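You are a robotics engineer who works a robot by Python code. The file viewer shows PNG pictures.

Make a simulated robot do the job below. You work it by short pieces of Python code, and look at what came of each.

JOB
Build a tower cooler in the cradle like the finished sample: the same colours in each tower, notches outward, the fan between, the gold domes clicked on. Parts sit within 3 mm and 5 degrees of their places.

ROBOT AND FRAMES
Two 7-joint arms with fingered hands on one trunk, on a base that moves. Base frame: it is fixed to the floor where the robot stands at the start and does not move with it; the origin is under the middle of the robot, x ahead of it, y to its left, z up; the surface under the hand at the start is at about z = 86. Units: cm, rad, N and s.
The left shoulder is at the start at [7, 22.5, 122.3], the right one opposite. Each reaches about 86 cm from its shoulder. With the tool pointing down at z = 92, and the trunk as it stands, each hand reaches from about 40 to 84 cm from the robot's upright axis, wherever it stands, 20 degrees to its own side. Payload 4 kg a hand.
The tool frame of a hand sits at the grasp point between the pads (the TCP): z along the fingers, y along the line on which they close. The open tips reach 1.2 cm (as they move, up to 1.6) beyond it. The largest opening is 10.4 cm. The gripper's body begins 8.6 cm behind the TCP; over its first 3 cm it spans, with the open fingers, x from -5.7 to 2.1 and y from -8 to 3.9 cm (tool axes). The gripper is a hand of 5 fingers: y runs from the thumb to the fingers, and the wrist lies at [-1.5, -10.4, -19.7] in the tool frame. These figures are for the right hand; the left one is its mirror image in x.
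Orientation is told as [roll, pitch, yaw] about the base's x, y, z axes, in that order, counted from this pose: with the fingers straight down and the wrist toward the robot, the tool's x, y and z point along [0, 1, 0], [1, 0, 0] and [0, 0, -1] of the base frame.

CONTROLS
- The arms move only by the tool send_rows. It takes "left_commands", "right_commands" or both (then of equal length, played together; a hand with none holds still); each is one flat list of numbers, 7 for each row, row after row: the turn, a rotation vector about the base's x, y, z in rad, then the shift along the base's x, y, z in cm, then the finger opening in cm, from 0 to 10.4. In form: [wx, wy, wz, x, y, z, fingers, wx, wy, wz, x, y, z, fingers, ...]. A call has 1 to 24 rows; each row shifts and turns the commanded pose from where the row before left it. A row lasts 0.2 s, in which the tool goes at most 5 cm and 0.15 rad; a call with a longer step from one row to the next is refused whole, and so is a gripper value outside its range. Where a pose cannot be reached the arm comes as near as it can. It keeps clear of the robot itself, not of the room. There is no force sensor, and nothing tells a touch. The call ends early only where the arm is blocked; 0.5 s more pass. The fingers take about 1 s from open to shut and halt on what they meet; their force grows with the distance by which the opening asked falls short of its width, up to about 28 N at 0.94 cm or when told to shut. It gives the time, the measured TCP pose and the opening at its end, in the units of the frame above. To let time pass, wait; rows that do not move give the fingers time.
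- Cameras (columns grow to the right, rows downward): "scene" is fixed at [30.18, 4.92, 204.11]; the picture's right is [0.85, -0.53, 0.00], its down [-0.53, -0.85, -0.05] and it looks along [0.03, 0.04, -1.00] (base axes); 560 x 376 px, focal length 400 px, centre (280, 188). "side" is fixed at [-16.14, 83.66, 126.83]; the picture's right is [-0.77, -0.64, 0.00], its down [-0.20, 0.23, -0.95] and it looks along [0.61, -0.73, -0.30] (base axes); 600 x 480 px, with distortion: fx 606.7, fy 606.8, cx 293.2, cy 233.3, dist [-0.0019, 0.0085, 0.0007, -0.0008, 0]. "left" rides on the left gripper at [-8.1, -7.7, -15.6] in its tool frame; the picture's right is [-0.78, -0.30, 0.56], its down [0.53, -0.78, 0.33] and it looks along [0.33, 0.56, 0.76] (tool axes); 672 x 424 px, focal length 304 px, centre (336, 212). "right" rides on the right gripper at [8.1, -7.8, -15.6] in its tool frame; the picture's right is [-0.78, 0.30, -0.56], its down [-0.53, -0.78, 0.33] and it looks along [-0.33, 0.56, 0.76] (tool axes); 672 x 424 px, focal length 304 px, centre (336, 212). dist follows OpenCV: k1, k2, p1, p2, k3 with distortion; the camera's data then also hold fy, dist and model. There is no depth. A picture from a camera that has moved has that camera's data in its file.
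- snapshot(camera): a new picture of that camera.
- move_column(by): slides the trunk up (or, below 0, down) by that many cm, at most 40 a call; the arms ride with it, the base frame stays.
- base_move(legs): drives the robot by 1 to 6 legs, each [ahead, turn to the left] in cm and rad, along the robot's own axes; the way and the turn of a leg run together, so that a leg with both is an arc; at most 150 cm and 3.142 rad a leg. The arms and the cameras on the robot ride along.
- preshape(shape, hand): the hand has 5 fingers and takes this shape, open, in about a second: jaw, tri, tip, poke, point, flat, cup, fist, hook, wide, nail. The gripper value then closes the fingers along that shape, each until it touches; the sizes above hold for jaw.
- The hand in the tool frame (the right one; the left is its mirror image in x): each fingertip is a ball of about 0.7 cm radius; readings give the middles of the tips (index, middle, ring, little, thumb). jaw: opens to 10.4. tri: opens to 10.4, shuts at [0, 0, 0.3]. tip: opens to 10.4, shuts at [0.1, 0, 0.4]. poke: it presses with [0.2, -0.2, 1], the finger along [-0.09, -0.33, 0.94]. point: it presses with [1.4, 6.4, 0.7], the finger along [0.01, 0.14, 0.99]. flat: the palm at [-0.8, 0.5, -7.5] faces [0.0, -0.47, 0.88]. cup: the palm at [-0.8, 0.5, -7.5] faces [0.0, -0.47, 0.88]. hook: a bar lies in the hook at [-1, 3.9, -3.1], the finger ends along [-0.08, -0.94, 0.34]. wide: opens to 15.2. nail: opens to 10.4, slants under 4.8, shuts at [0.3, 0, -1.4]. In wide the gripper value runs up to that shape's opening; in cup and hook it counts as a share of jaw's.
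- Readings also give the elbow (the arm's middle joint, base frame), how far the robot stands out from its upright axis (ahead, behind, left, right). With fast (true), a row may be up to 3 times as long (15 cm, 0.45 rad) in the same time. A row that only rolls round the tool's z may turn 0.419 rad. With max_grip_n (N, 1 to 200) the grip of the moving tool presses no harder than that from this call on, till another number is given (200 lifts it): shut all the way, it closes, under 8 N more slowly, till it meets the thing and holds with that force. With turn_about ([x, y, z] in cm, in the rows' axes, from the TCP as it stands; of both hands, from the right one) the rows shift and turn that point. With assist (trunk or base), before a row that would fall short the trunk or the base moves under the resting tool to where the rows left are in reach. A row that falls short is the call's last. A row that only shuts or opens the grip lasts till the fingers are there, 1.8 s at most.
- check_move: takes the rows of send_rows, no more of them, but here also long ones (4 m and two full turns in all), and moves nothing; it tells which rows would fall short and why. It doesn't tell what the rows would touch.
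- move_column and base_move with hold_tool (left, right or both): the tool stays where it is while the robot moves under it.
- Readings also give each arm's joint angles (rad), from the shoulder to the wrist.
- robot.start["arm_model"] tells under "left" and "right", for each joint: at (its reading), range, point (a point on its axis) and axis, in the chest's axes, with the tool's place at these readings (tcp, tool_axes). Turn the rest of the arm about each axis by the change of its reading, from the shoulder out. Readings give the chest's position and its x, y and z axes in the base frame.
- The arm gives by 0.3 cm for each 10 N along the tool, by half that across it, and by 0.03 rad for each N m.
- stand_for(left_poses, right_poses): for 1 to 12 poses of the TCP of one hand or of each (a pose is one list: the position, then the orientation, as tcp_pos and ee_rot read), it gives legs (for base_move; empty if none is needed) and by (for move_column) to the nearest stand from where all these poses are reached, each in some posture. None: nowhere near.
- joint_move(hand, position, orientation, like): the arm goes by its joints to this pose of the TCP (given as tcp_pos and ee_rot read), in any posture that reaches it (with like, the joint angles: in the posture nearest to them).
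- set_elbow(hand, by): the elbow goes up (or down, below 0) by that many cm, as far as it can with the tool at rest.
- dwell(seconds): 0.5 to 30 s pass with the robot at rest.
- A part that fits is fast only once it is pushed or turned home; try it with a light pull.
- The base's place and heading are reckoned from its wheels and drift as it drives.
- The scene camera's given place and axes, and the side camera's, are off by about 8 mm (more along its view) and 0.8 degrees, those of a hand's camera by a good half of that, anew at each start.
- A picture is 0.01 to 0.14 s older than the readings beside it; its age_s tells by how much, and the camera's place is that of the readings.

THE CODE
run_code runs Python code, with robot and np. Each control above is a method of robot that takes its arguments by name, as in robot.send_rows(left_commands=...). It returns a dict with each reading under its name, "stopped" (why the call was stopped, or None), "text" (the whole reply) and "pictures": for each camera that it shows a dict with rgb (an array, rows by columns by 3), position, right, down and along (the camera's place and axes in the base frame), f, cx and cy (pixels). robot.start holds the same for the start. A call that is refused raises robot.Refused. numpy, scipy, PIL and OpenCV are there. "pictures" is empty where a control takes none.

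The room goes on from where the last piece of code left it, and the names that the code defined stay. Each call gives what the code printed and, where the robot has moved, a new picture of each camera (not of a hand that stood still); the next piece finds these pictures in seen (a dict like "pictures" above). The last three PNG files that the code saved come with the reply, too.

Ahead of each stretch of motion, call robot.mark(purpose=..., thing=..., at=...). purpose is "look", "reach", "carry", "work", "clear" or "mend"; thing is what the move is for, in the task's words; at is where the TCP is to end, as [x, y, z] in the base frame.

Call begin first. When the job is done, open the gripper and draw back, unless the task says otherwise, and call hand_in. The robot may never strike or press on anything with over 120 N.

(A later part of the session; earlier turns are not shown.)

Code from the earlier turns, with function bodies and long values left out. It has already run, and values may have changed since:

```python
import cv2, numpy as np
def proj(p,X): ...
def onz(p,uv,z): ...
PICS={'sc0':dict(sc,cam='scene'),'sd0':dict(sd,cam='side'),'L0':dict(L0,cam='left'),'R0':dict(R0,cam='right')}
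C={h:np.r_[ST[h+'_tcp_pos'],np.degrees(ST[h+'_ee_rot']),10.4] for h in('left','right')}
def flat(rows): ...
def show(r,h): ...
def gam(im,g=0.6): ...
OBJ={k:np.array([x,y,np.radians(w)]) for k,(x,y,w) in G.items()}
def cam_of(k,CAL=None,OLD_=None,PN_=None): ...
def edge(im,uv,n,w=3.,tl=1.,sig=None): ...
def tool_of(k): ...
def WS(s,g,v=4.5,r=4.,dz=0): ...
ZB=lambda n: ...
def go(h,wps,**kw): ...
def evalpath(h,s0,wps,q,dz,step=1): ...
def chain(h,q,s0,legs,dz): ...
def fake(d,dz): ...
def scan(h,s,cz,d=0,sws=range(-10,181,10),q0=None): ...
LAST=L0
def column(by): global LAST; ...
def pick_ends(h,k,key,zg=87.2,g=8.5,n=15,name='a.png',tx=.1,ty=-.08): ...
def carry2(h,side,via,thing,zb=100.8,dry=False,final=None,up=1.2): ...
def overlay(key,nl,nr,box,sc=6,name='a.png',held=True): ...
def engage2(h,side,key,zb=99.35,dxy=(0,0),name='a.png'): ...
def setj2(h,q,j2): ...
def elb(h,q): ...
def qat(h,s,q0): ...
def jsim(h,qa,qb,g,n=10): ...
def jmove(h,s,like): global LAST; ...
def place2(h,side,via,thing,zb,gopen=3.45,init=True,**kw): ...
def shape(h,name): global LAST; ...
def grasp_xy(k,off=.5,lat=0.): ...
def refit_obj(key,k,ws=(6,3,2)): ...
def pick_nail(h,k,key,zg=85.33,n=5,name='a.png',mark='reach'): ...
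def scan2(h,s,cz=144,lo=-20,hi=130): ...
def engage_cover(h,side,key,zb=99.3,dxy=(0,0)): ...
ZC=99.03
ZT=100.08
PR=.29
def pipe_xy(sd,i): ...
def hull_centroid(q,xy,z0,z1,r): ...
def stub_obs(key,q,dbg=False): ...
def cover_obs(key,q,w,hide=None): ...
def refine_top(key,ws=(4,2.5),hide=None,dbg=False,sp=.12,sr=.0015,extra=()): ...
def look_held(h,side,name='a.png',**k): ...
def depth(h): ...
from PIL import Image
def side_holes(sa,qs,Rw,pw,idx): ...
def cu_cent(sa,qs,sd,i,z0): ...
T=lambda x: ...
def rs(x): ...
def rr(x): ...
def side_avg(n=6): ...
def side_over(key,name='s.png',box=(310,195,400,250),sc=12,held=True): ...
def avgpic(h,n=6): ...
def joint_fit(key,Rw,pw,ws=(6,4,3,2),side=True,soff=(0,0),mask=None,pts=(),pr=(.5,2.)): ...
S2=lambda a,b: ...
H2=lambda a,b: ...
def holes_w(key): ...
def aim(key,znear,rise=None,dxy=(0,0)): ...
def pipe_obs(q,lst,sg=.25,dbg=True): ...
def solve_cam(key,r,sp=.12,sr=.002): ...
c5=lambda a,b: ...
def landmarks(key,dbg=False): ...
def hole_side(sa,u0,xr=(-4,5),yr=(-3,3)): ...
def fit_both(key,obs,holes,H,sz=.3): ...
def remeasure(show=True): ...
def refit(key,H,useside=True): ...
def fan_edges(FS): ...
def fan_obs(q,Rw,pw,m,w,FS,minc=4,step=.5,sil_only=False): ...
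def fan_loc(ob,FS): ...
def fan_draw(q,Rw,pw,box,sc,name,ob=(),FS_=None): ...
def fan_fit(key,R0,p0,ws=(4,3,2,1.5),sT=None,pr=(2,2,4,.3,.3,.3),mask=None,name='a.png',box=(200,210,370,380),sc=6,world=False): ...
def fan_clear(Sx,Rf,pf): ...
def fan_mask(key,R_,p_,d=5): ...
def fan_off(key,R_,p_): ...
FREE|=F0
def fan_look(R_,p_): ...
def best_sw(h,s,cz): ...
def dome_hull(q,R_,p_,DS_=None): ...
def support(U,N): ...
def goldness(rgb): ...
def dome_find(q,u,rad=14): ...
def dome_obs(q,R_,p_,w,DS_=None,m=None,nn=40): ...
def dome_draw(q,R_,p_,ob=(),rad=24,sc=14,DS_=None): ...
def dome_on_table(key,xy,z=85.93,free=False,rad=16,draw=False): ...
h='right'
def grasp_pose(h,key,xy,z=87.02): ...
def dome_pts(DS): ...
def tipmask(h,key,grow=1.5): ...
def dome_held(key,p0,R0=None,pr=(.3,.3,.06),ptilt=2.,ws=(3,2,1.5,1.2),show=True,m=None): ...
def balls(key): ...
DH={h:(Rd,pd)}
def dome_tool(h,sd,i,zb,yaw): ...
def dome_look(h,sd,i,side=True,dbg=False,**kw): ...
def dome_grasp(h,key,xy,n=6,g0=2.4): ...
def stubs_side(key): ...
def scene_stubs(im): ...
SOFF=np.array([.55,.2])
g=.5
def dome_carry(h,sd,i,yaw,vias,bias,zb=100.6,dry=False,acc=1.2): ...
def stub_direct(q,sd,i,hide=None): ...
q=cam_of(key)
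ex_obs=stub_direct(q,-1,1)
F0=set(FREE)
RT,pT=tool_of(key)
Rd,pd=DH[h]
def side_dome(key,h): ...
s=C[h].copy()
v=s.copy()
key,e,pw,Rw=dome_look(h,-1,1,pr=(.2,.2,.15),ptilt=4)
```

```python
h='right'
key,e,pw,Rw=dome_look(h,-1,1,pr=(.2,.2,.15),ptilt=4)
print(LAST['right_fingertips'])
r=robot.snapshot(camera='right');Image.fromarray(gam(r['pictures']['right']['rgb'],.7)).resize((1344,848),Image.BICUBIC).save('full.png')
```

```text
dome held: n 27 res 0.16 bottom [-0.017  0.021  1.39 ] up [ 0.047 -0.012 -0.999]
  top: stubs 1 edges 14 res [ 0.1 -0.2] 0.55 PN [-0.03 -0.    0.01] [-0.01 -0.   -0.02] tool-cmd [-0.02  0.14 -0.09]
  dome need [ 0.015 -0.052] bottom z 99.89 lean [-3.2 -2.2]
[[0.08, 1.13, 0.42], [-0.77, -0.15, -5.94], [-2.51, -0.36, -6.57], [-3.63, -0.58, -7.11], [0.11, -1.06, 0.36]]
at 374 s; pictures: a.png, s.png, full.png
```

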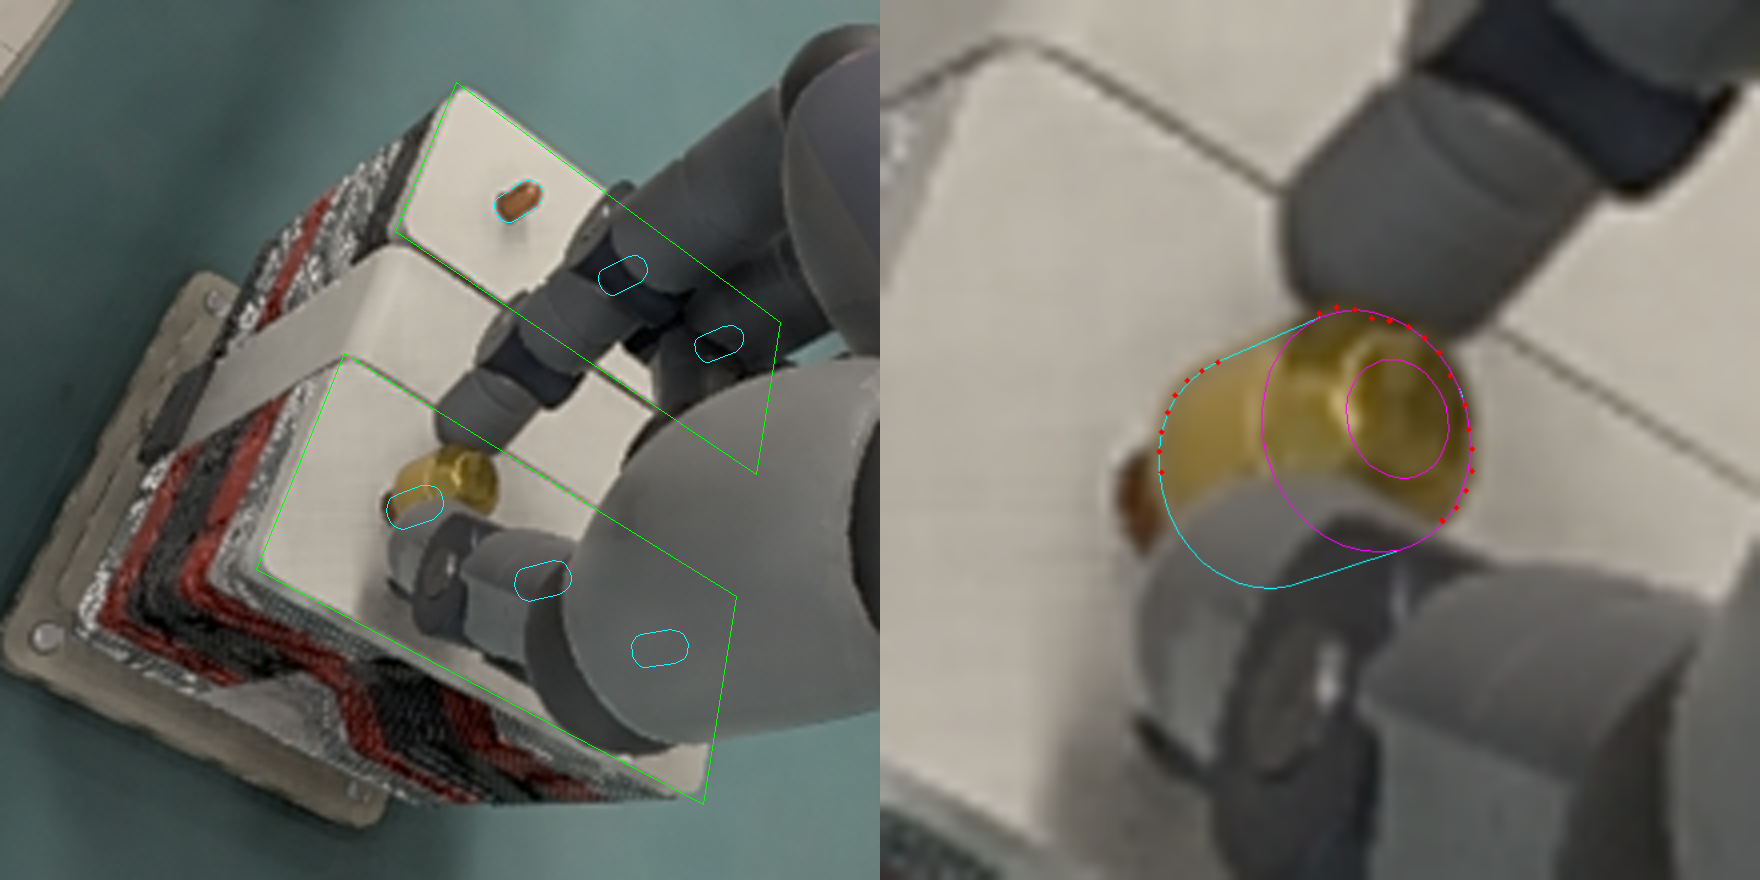

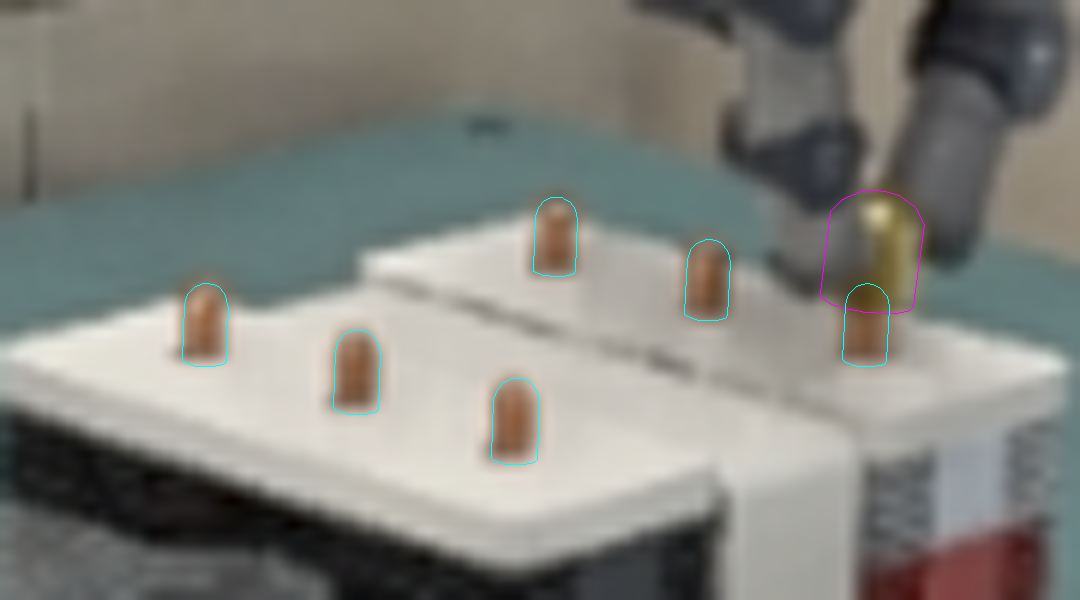

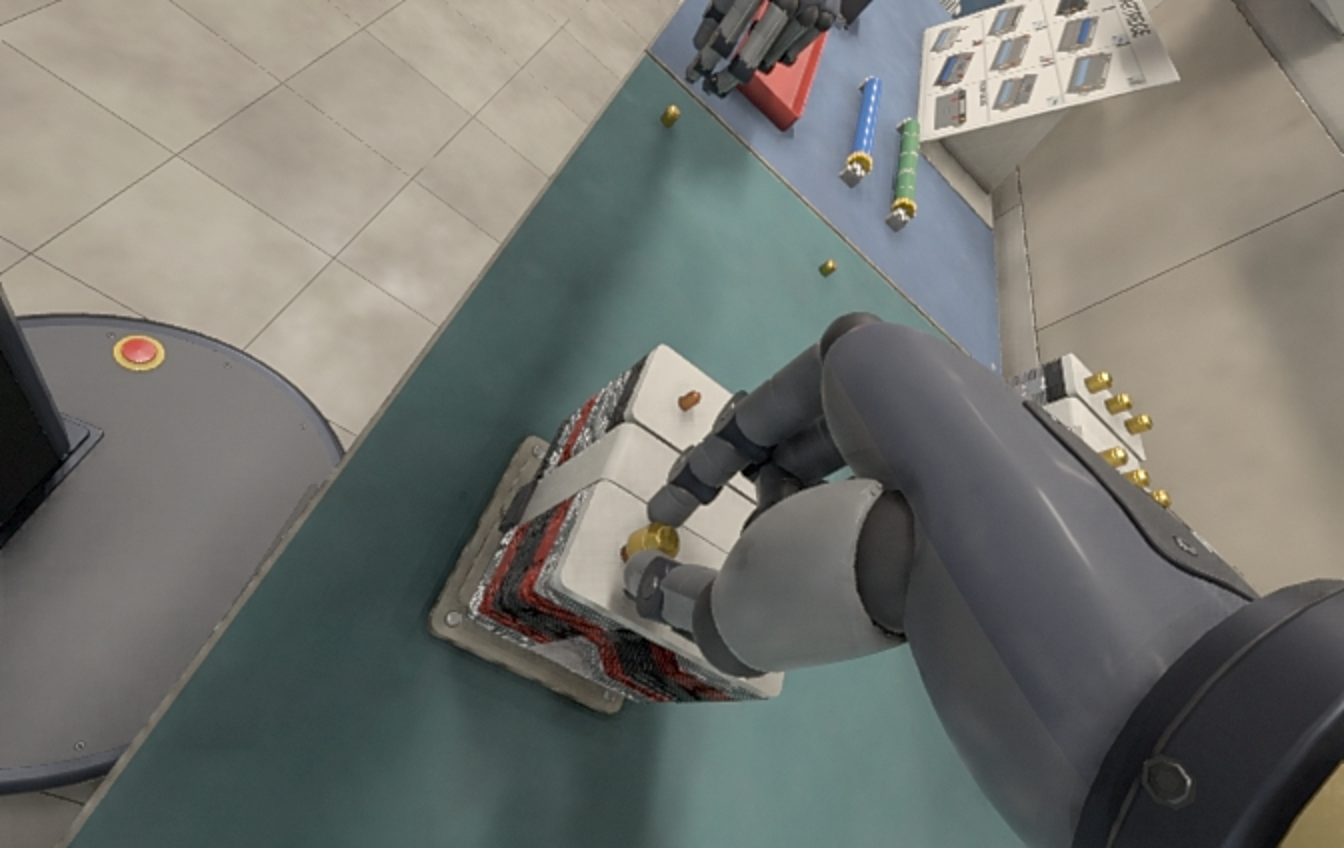

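```python
robot.mark(purpose='carry',thing='gold dome',at=[32.2,2.3,100.5])
s=C[h].copy();s[2]-=.33;s[1]-=.02
go(h,[WS(s,.5,v=.3)],acc=.5)
avgpic(h,1);key,e,pw,Rw=dome_look(h,-1,1,pr=(.2,.2,.15),ptilt=4)
print(LAST['right_fingertips'])
```

```text
t 374.9 stop None right tcp [32.17, 2.33, 101.08] [-0.06 -2.06 80.5 ] w 0.86 elbow [4.87, -23.19, 114.01] wall 20.2 chest 144.09 err [-0.02 -0.    0.04]
  dome held: n 27 res 0.16 bottom [-0.012  0.003  1.368] up [ 0.047 -0.01  -0.999]
  top: stubs 1 edges 13 res [ 0.2 -0.3] 0.50 PN [-0.01 -0.01 -0.01] [ 0.02 -0.02  0.06] tool-cmd [-0.03  0.06 -0.02]
  dome need [0.031 0.069] bottom z 99.65 lean [-3.3 -2.1]
[[0.08, 1.13, 0.42], [-0.77, -0.15, -5.94], [-2.51, -0.36, -6.57], [-3.63, -0.58, -7.11], [0.11, -1.06, 0.36]]
at 375 s; pictures: scene, right, side, a.png, s.png
```

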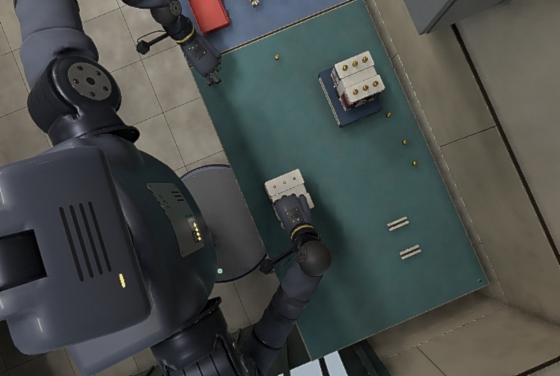

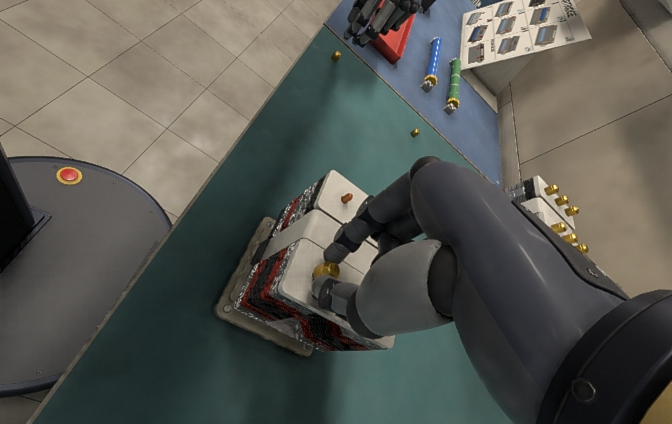

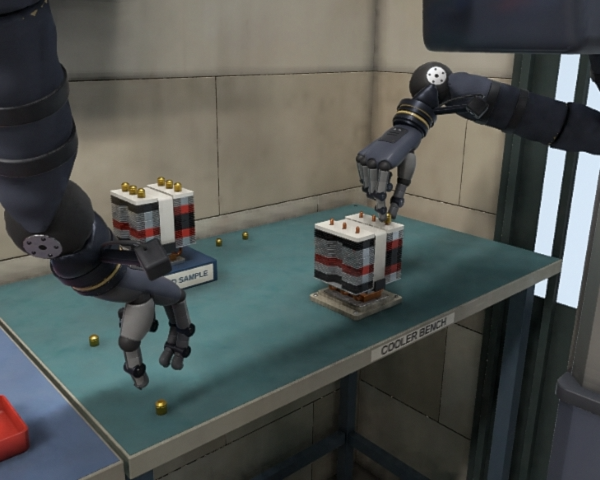

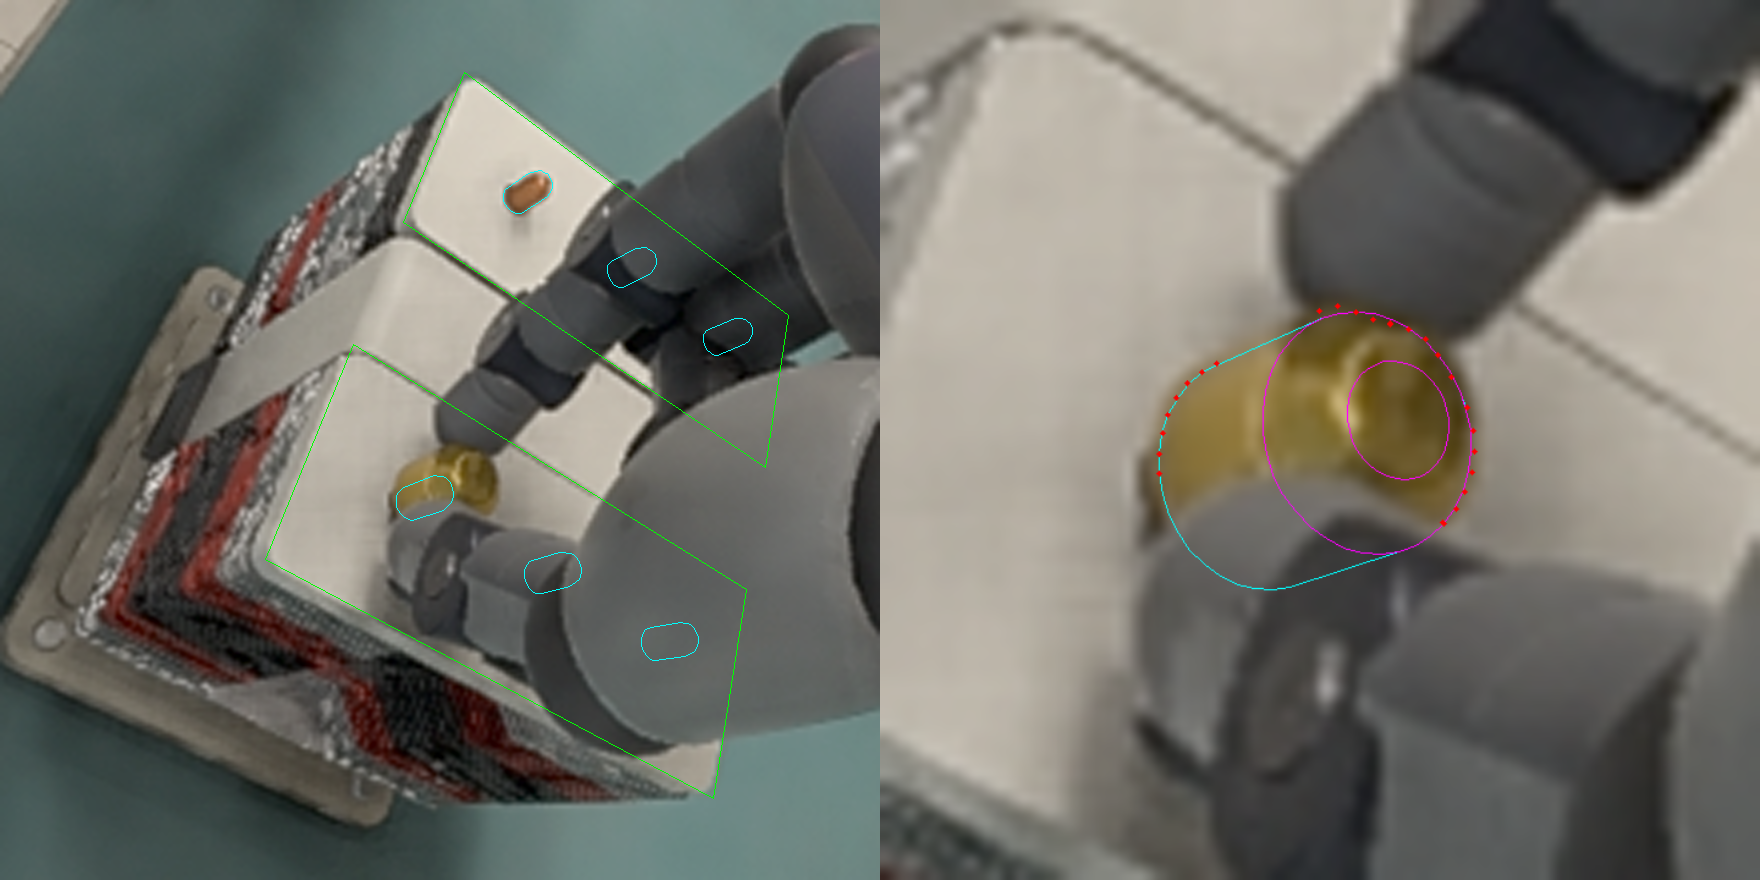

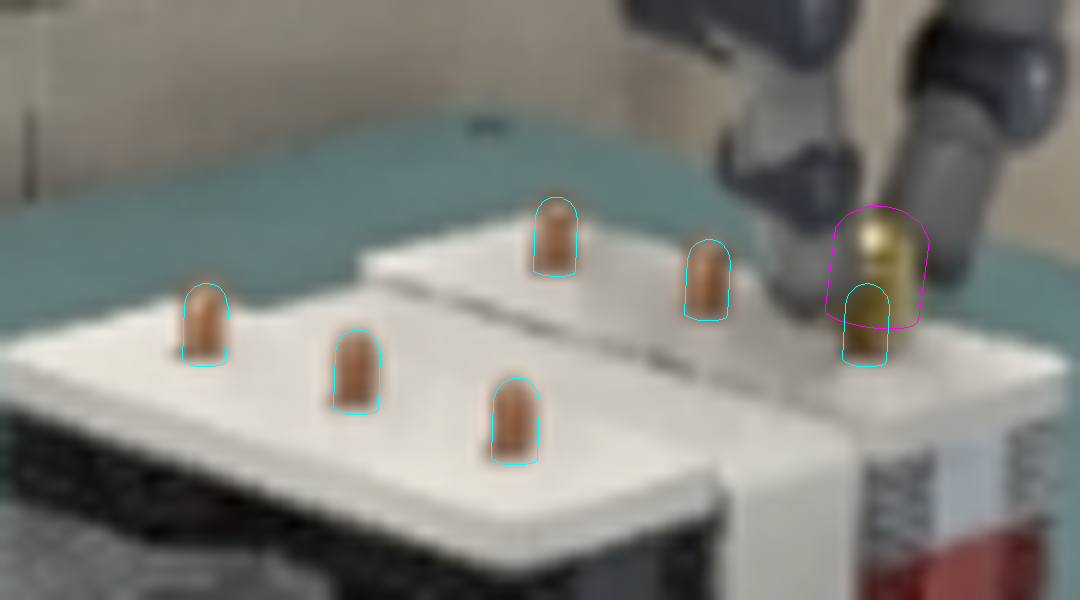

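```python
s=C[h].copy();s[2]-=.33
go(h,[WS(s,.5,v=.3)],acc=.5)
avgpic(h,1);key,e,pw,Rw=dome_look(h,-1,1,pr=(.2,.2,.15),ptilt=4)
print(LAST['right_fingertips'])
```

```text
t 375.6 stop None right tcp [32.17, 2.34, 100.71] [-0.06 -2.06 80.5 ] w 0.81 elbow [4.88, -23.06, 114.03] wall 20.3 chest 144.09 err [-0.02  0.01  0.  ]
  dome held: n 28 res 0.30 bottom [-0.033  0.02   1.348] up [ 0.038  0.009 -0.999]
  top: stubs 1 edges 13 res [ 0.2 -0.3] 0.53 PN [-0.01 -0.01 -0.01] [ 0.05 -0.05  0.07] tool-cmd [-0.07  0.06 -0.02]
  dome need [0.05  0.049] bottom z 99.34 lean [-2.5 -1.1]
[[0.08, 1.13, 0.42], [-0.77, -0.15, -5.94], [-2.51, -0.36, -6.57], [-3.63, -0.58, -7.11], [0.21, -1.19, 0.28]]
at 376 s; pictures: scene, right, side, a.png, s.png
```

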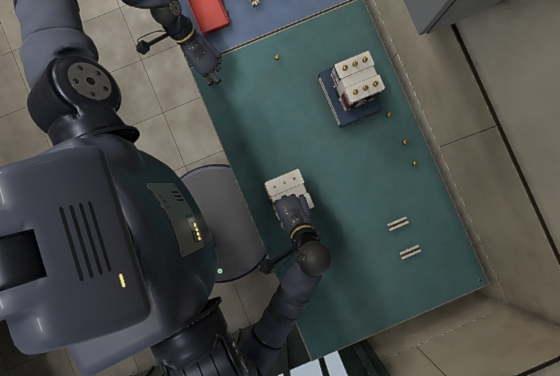

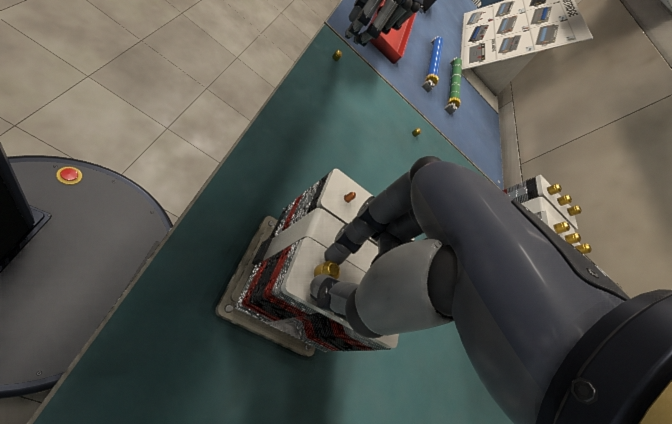

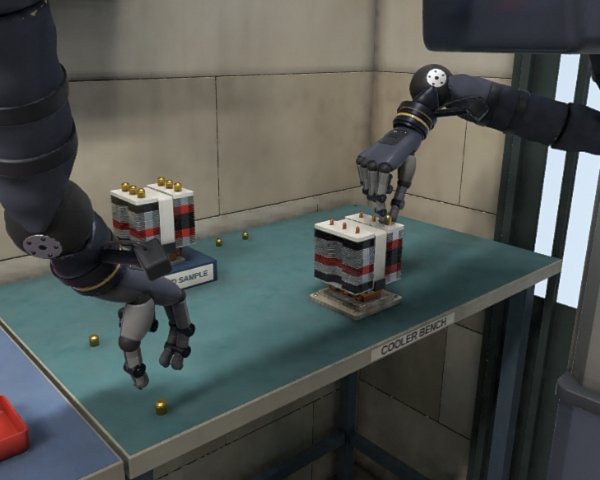

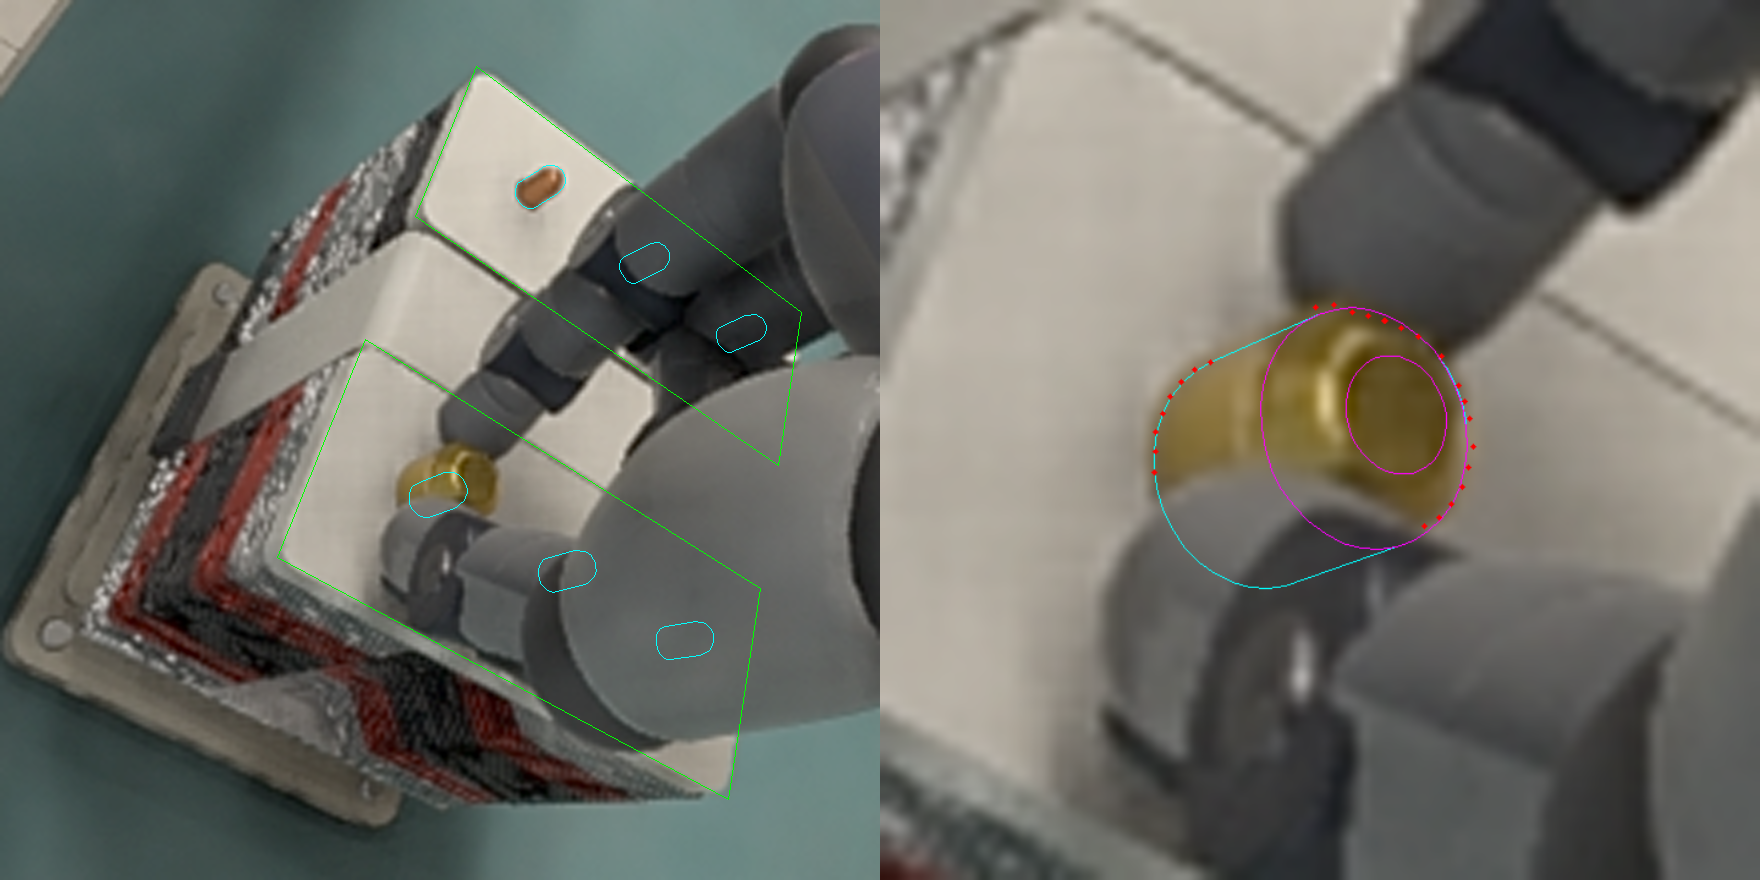

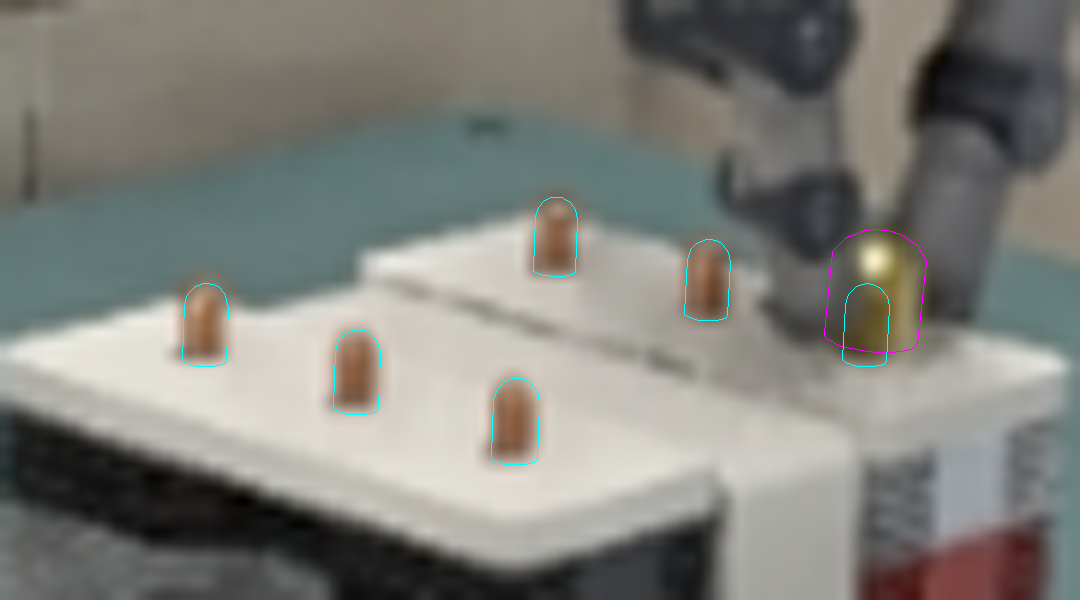

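```python
qs=cam_of('s'+key);x0,y0,x1,y1=295,195,425,330
B=cv2.resize(gam(qs['rgb'],.6)[y0:y1,x0:x1],None,fx=8,fy=8,interpolation=cv2.INTER_CUBIC);Image.fromarray(B).save('s.png')
print([k for k in PICS][:80])
print(OBJ['P'],[ (sd,i,pipe_xy(sd,i).round(2)) for sd in(1,-1) for i in (1,0,-1)])
st=robot.start['pictures'];print(st.keys())
A=cv2.resize(gam(st['side']['rgb'],.6)[y0:y1,x0:x1],None,fx=8,fy=8,interpolation=cv2.INTER_CUBIC);Image.fromarray(A).save('a.png')
A=cv2.resize(gam(st['scene']['rgb'],.6)[160:235,255:330],None,fx=12,fy=12,interpolation=cv2.INTER_CUBIC);Image.fromarray(A).save('b.png')
```

```text
['sc0', 'sd0', 'L0', 'R0', 'sc1', 'sd1', 'L1', 'R1', 'L2', 'L3', 'L4', 'L5', 'sd5', 'L11', 'sd6', 'L12', 'L13', 'L6', 'R2', 'R14', 'R3', 'R15', 'R16', 'L17', 'L18', 'L19', 'L20', 'R21', 'R22', 'R23', 'tmp', 'R24', 'sR24', 'L25', 'sL25', 'L26', 'sL26', 'L27', 'sL27', 'L28', 'sL28', 'R29', 'sR29', 'R30', 'sR30', 'R31', 'sR31', 'R32', 'sR32', 'L33', 'sL33', 'L34', 'sL34', 'L35', 'sL35', 'L36', 'sL36', 'L37', 'sL37', 'R38', 'sR38', 'R39', 'sR39', 'R40', 'sR40', 'R41', 'sR41', 'R42', 'sR42', 'R43', 'sR43', 'R44', 'sR44', 'R45', 'sR45', 'R46', 'R47', 'sR47', 'R48', 'sR48']
[35.532  5.421  1.41 ] [(1, 1, array([33.31,  9.23])), (1, 0, array([36.08,  8.78])), (1, -1, array([38.85,  8.33])), (-1, 1, array([32.22,  2.51])), (-1, 0, array([34.99,  2.06])), (-1, -1, array([37.75,  1.61]))]
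dict_keys(['scene', 'right', 'left', 'side'])
at 376 s; pictures: s.png, a.png, b.png
```

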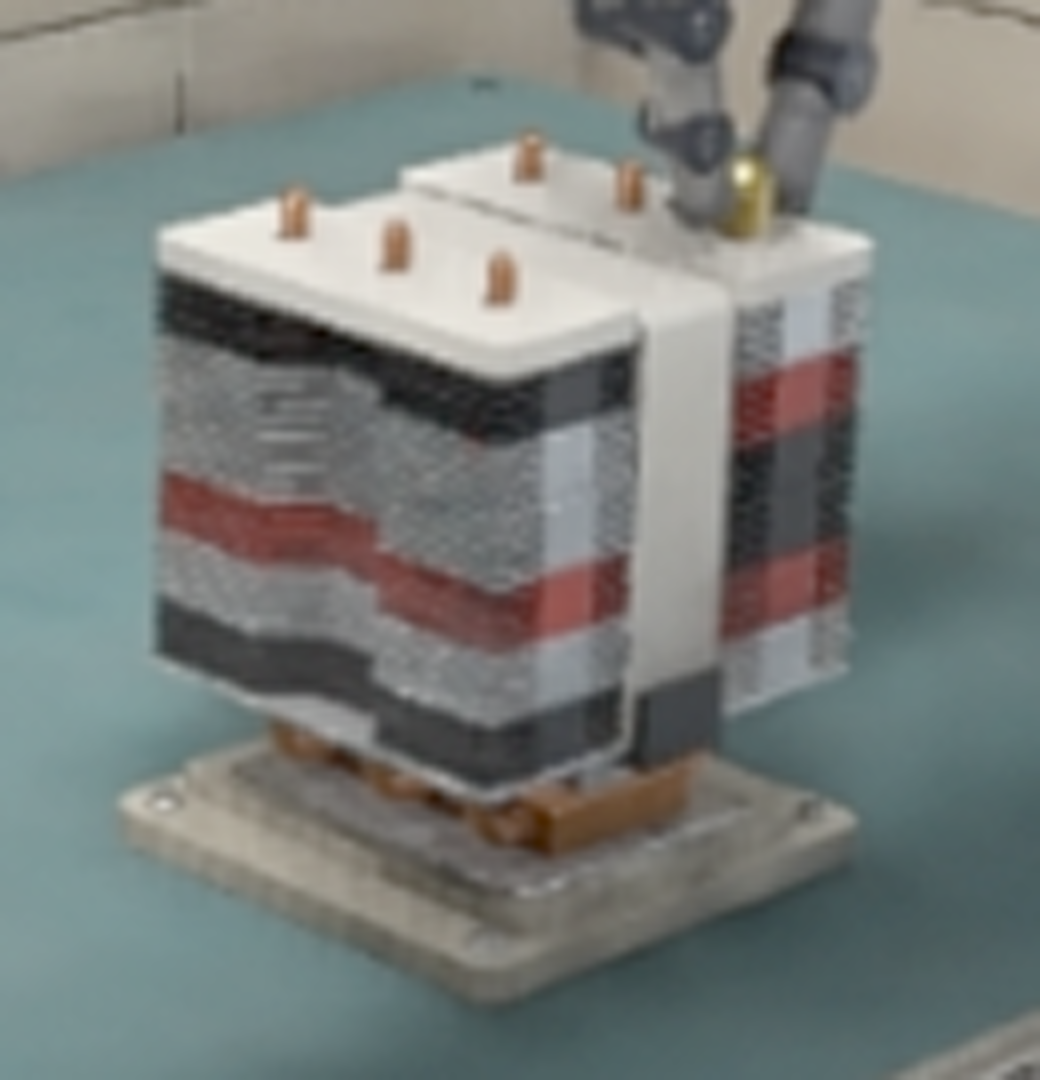

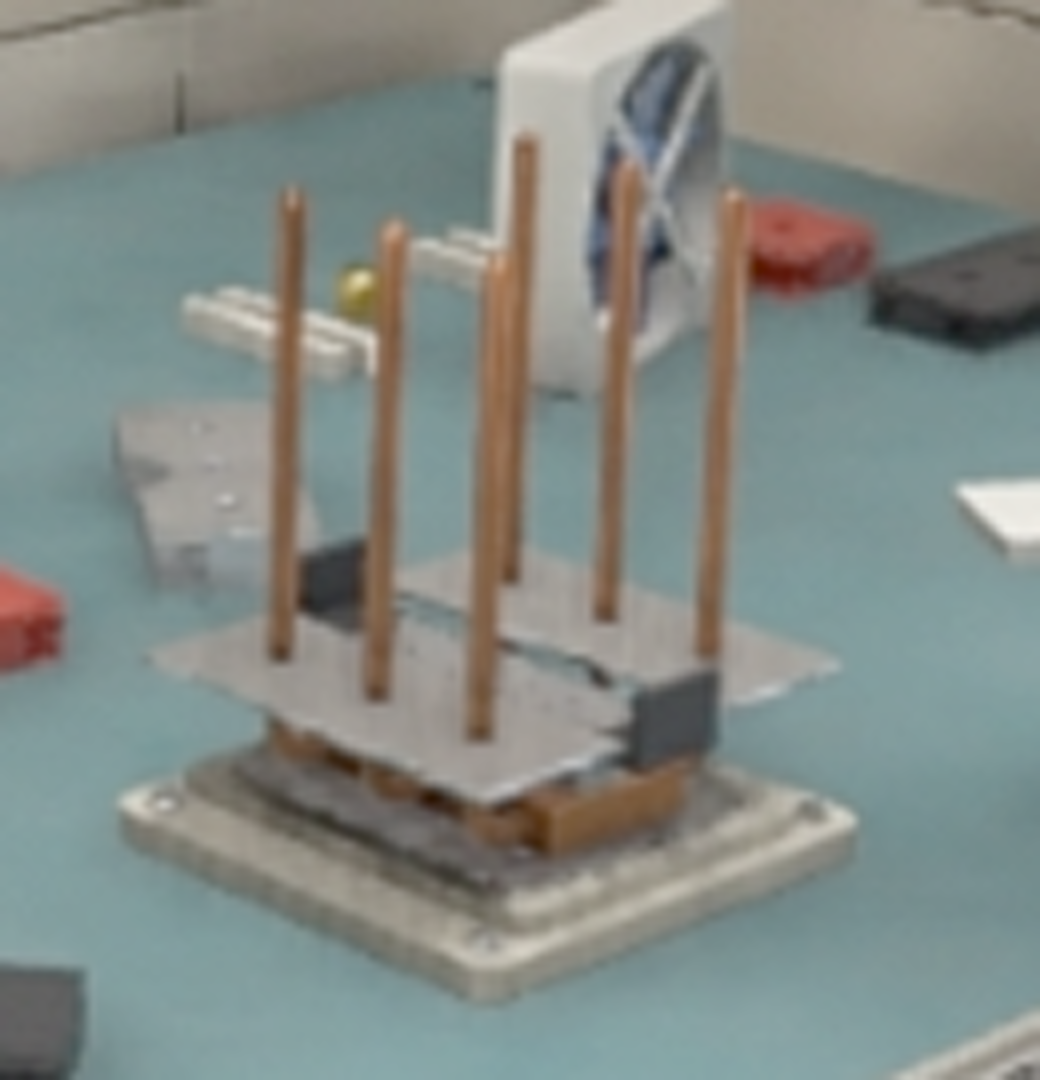

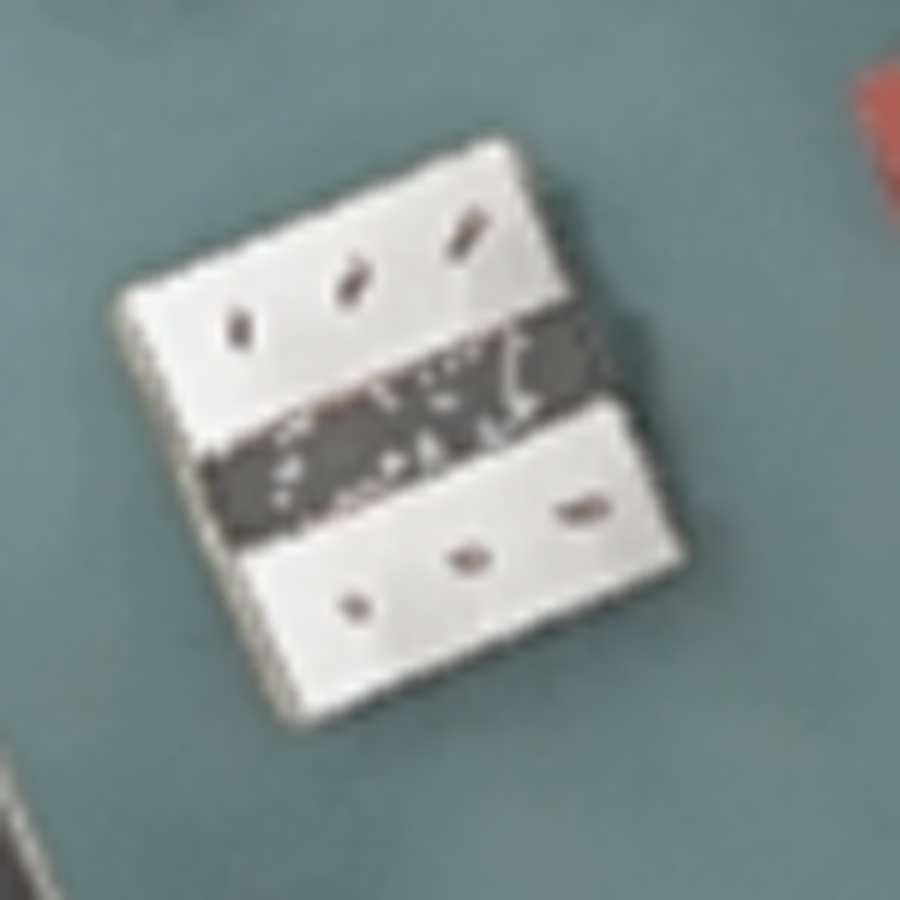

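```python
ks=[k for k in PICS if k.startswith('s') and k[1] in 'LR']
print(ks[-30:])
x0,y0,x1,y1=305,280,410,325
sel=[ks[-28],ks[-22],ks[-16],ks[-10],ks[-5],ks[-1]]
print(sel)
ims=[cv2.resize(gam(PICS[k]['rgb'],.6)[y0:y1,x0:x1],None,fx=8,fy=8,interpolation=cv2.INTER_CUBIC) for k in sel]
Image.fromarray(np.vstack([np.hstack(ims[0:2]),np.hstack(ims[2:4]),np.hstack(ims[4:6])])).save('s.png')
for uv in [(295+510/8,195+895/8),(295+235/8,195+770/8),(295+760/8,195+800/8)]:
    p=onz(qs,np.array(uv),87.4);d=p[:2]-OBJ['P'][:2];a=OBJ['P'][2];print(p,np.array([d@[np.cos(a),np.sin(a)],d@[-np.sin(a),np.cos(a)]]))
```

```text
['sR119', 'sR120', 'sR121', 'sR122', 'sR123', 'sR124', 'sR125', 'sR126', 'sR127', 'sR128', 'sR129', 'sR130', 'sR131', 'sR132', 'sR133', 'sR134', 'sR135', 'sR136', 'sR137', 'sR138', 'sR139', 'sR140', 'sR141', 'sR142', 'sR143', 'sR144', 'sR145', 'sR146', 'sR147', 'sR148']
['sR121', 'sR127', 'sR133', 'sR139', 'sR144', 'sR148']
[31.93  10.049 87.4  ] [3.991 4.298]
[39.743  8.559 87.4  ] [ 3.773 -3.653]
[30.648  2.786 87.4  ] [-3.384  4.398]
at 376 s; pictures: s.png
```

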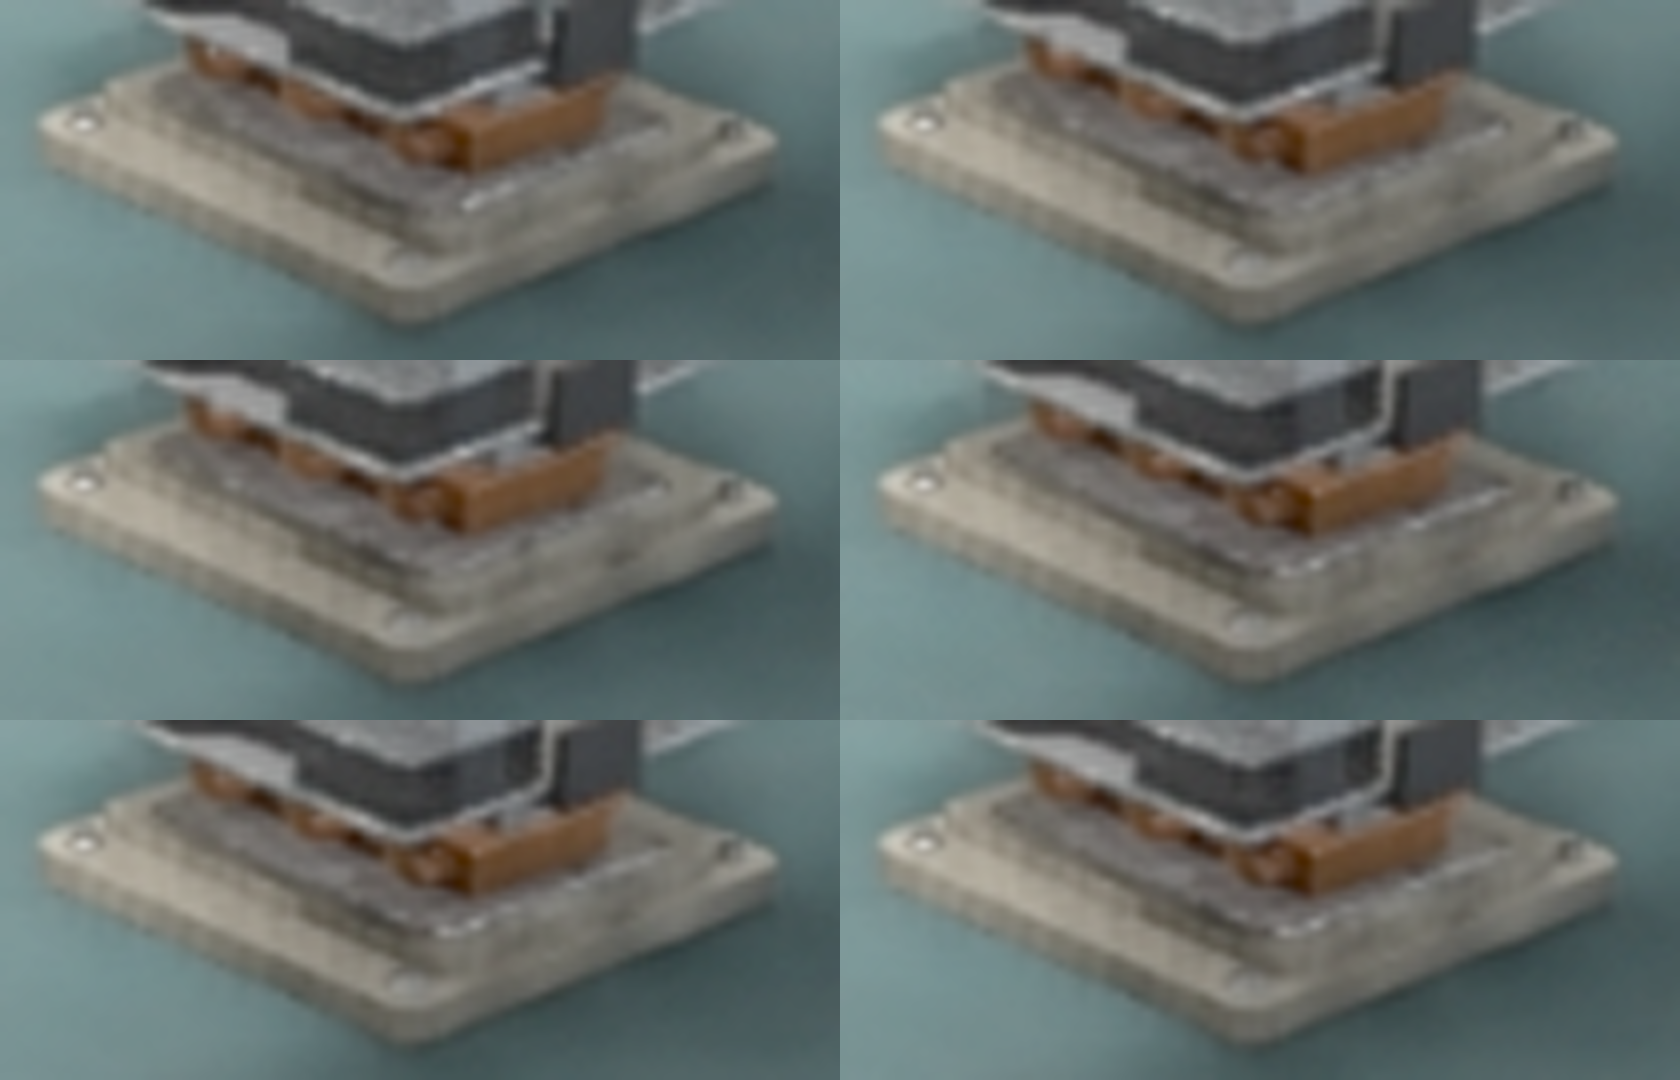

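```python
robot.mark(purpose='work',thing='gold dome',at=[32.2,2.4,101.0])
s=C[h].copy()
rows=[[0,0,0,0,0,0,2.0],[0,0,0,0,0,.35,2.0],[0,0,0,0,0,.6,2.0],[0,0,0,0,0,.35,2.0]]
r=robot.send_rows(right_commands=flat(rows),max_grip_n=200);LAST=r;C[h][2]+=1.3;C[h][6]=2.0;show(r,h);print(r['right_fingertips'])
avgpic(h,1);key=avgpic(h,4)
def dome_on_pipe(key,sd,i,z0=99.2):
    q=cam_of(key);RT,pT=tool_of(key);R0=RT.T;p0=RT.T@(np.r_[pipe_xy(sd,i),z0]-pT)
    Rd,pd,im=dome_held(key,p0,R0=R0,pr=(.05,.05,1.),ptilt=3,ws=(4,3,2,1.5,1.2));pw=pT+RT@pd
    print('  dome off pipe',(pw[:2]-pipe_xy(sd,i)).round(3),'bottom z %.2f'%pw[2],'lean',np.degrees((RT@Rd)[:2,2]).round(1));return RT@Rd,pw,im
F0=set(FREE);FREE.discard((-1,1));refine_top(key);FREE.update(F0)
Rw,pw,im=dome_on_pipe(key,-1,1);Image.fromarray(im).save('a.png')
def side_top(key,marks=(),x0=315,y0=195,x1=405,y1=245,sc=14,name='s.png'):
    qs=cam_of('s'+key);B=cv2.resize(gam(qs['rgb'],.75)[y0:y1,x0:x1],None,fx=sc,fy=sc,interpolation=cv2.INTER_CUBIC);Tt=lambda uv:((np.array(uv)+SOFF-[x0,y0])*sc).astype(np.int32)
    for sd,i in marks: cv2.polylines(B,[Tt(cv2.convexHull(dome_hull(qs,np.eye(3),np.r_[pipe_xy(sd,i),ZC]).astype(np.float32))[:,0])],True,(255,0,255),1)
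    Image.fromarray(B).save(name)
side_top(key,[(-1,1)]);print(ZC)
```

```text
t 377.6 stop None right tcp [32.22, 2.4, 102.06] [-0.06 -2.06 80.5 ] w 1.77 elbow [5.7, -23.38, 113.64] wall 20.2 chest 144.09 err [0.03 0.07 0.05]
[[0.01, 1.72, 0.34], [-0.93, -0.43, -4.75], [-2.52, -0.75, -5.67], [-3.57, -0.79, -6.12], [0.02, -1.77, 0.26]]
  top: stubs 1 edges 18 res [ 0.2 -0.3] 0.63 PN [-0.01  0.01 -0.01] [-0.01 -0.03 -0.01] tool-cmd [-0.06  0.04  0.02]
  dome held: n 33 res 0.18 bottom [-0.072  0.009  2.803] up [-0.009  0.043 -0.999]
  dome off pipe [ 0.014 -0.042] bottom z 99.23 lean [0.4 0.4]
99.03
at 378 s; pictures: scene, right, side, a.png, s.png
```

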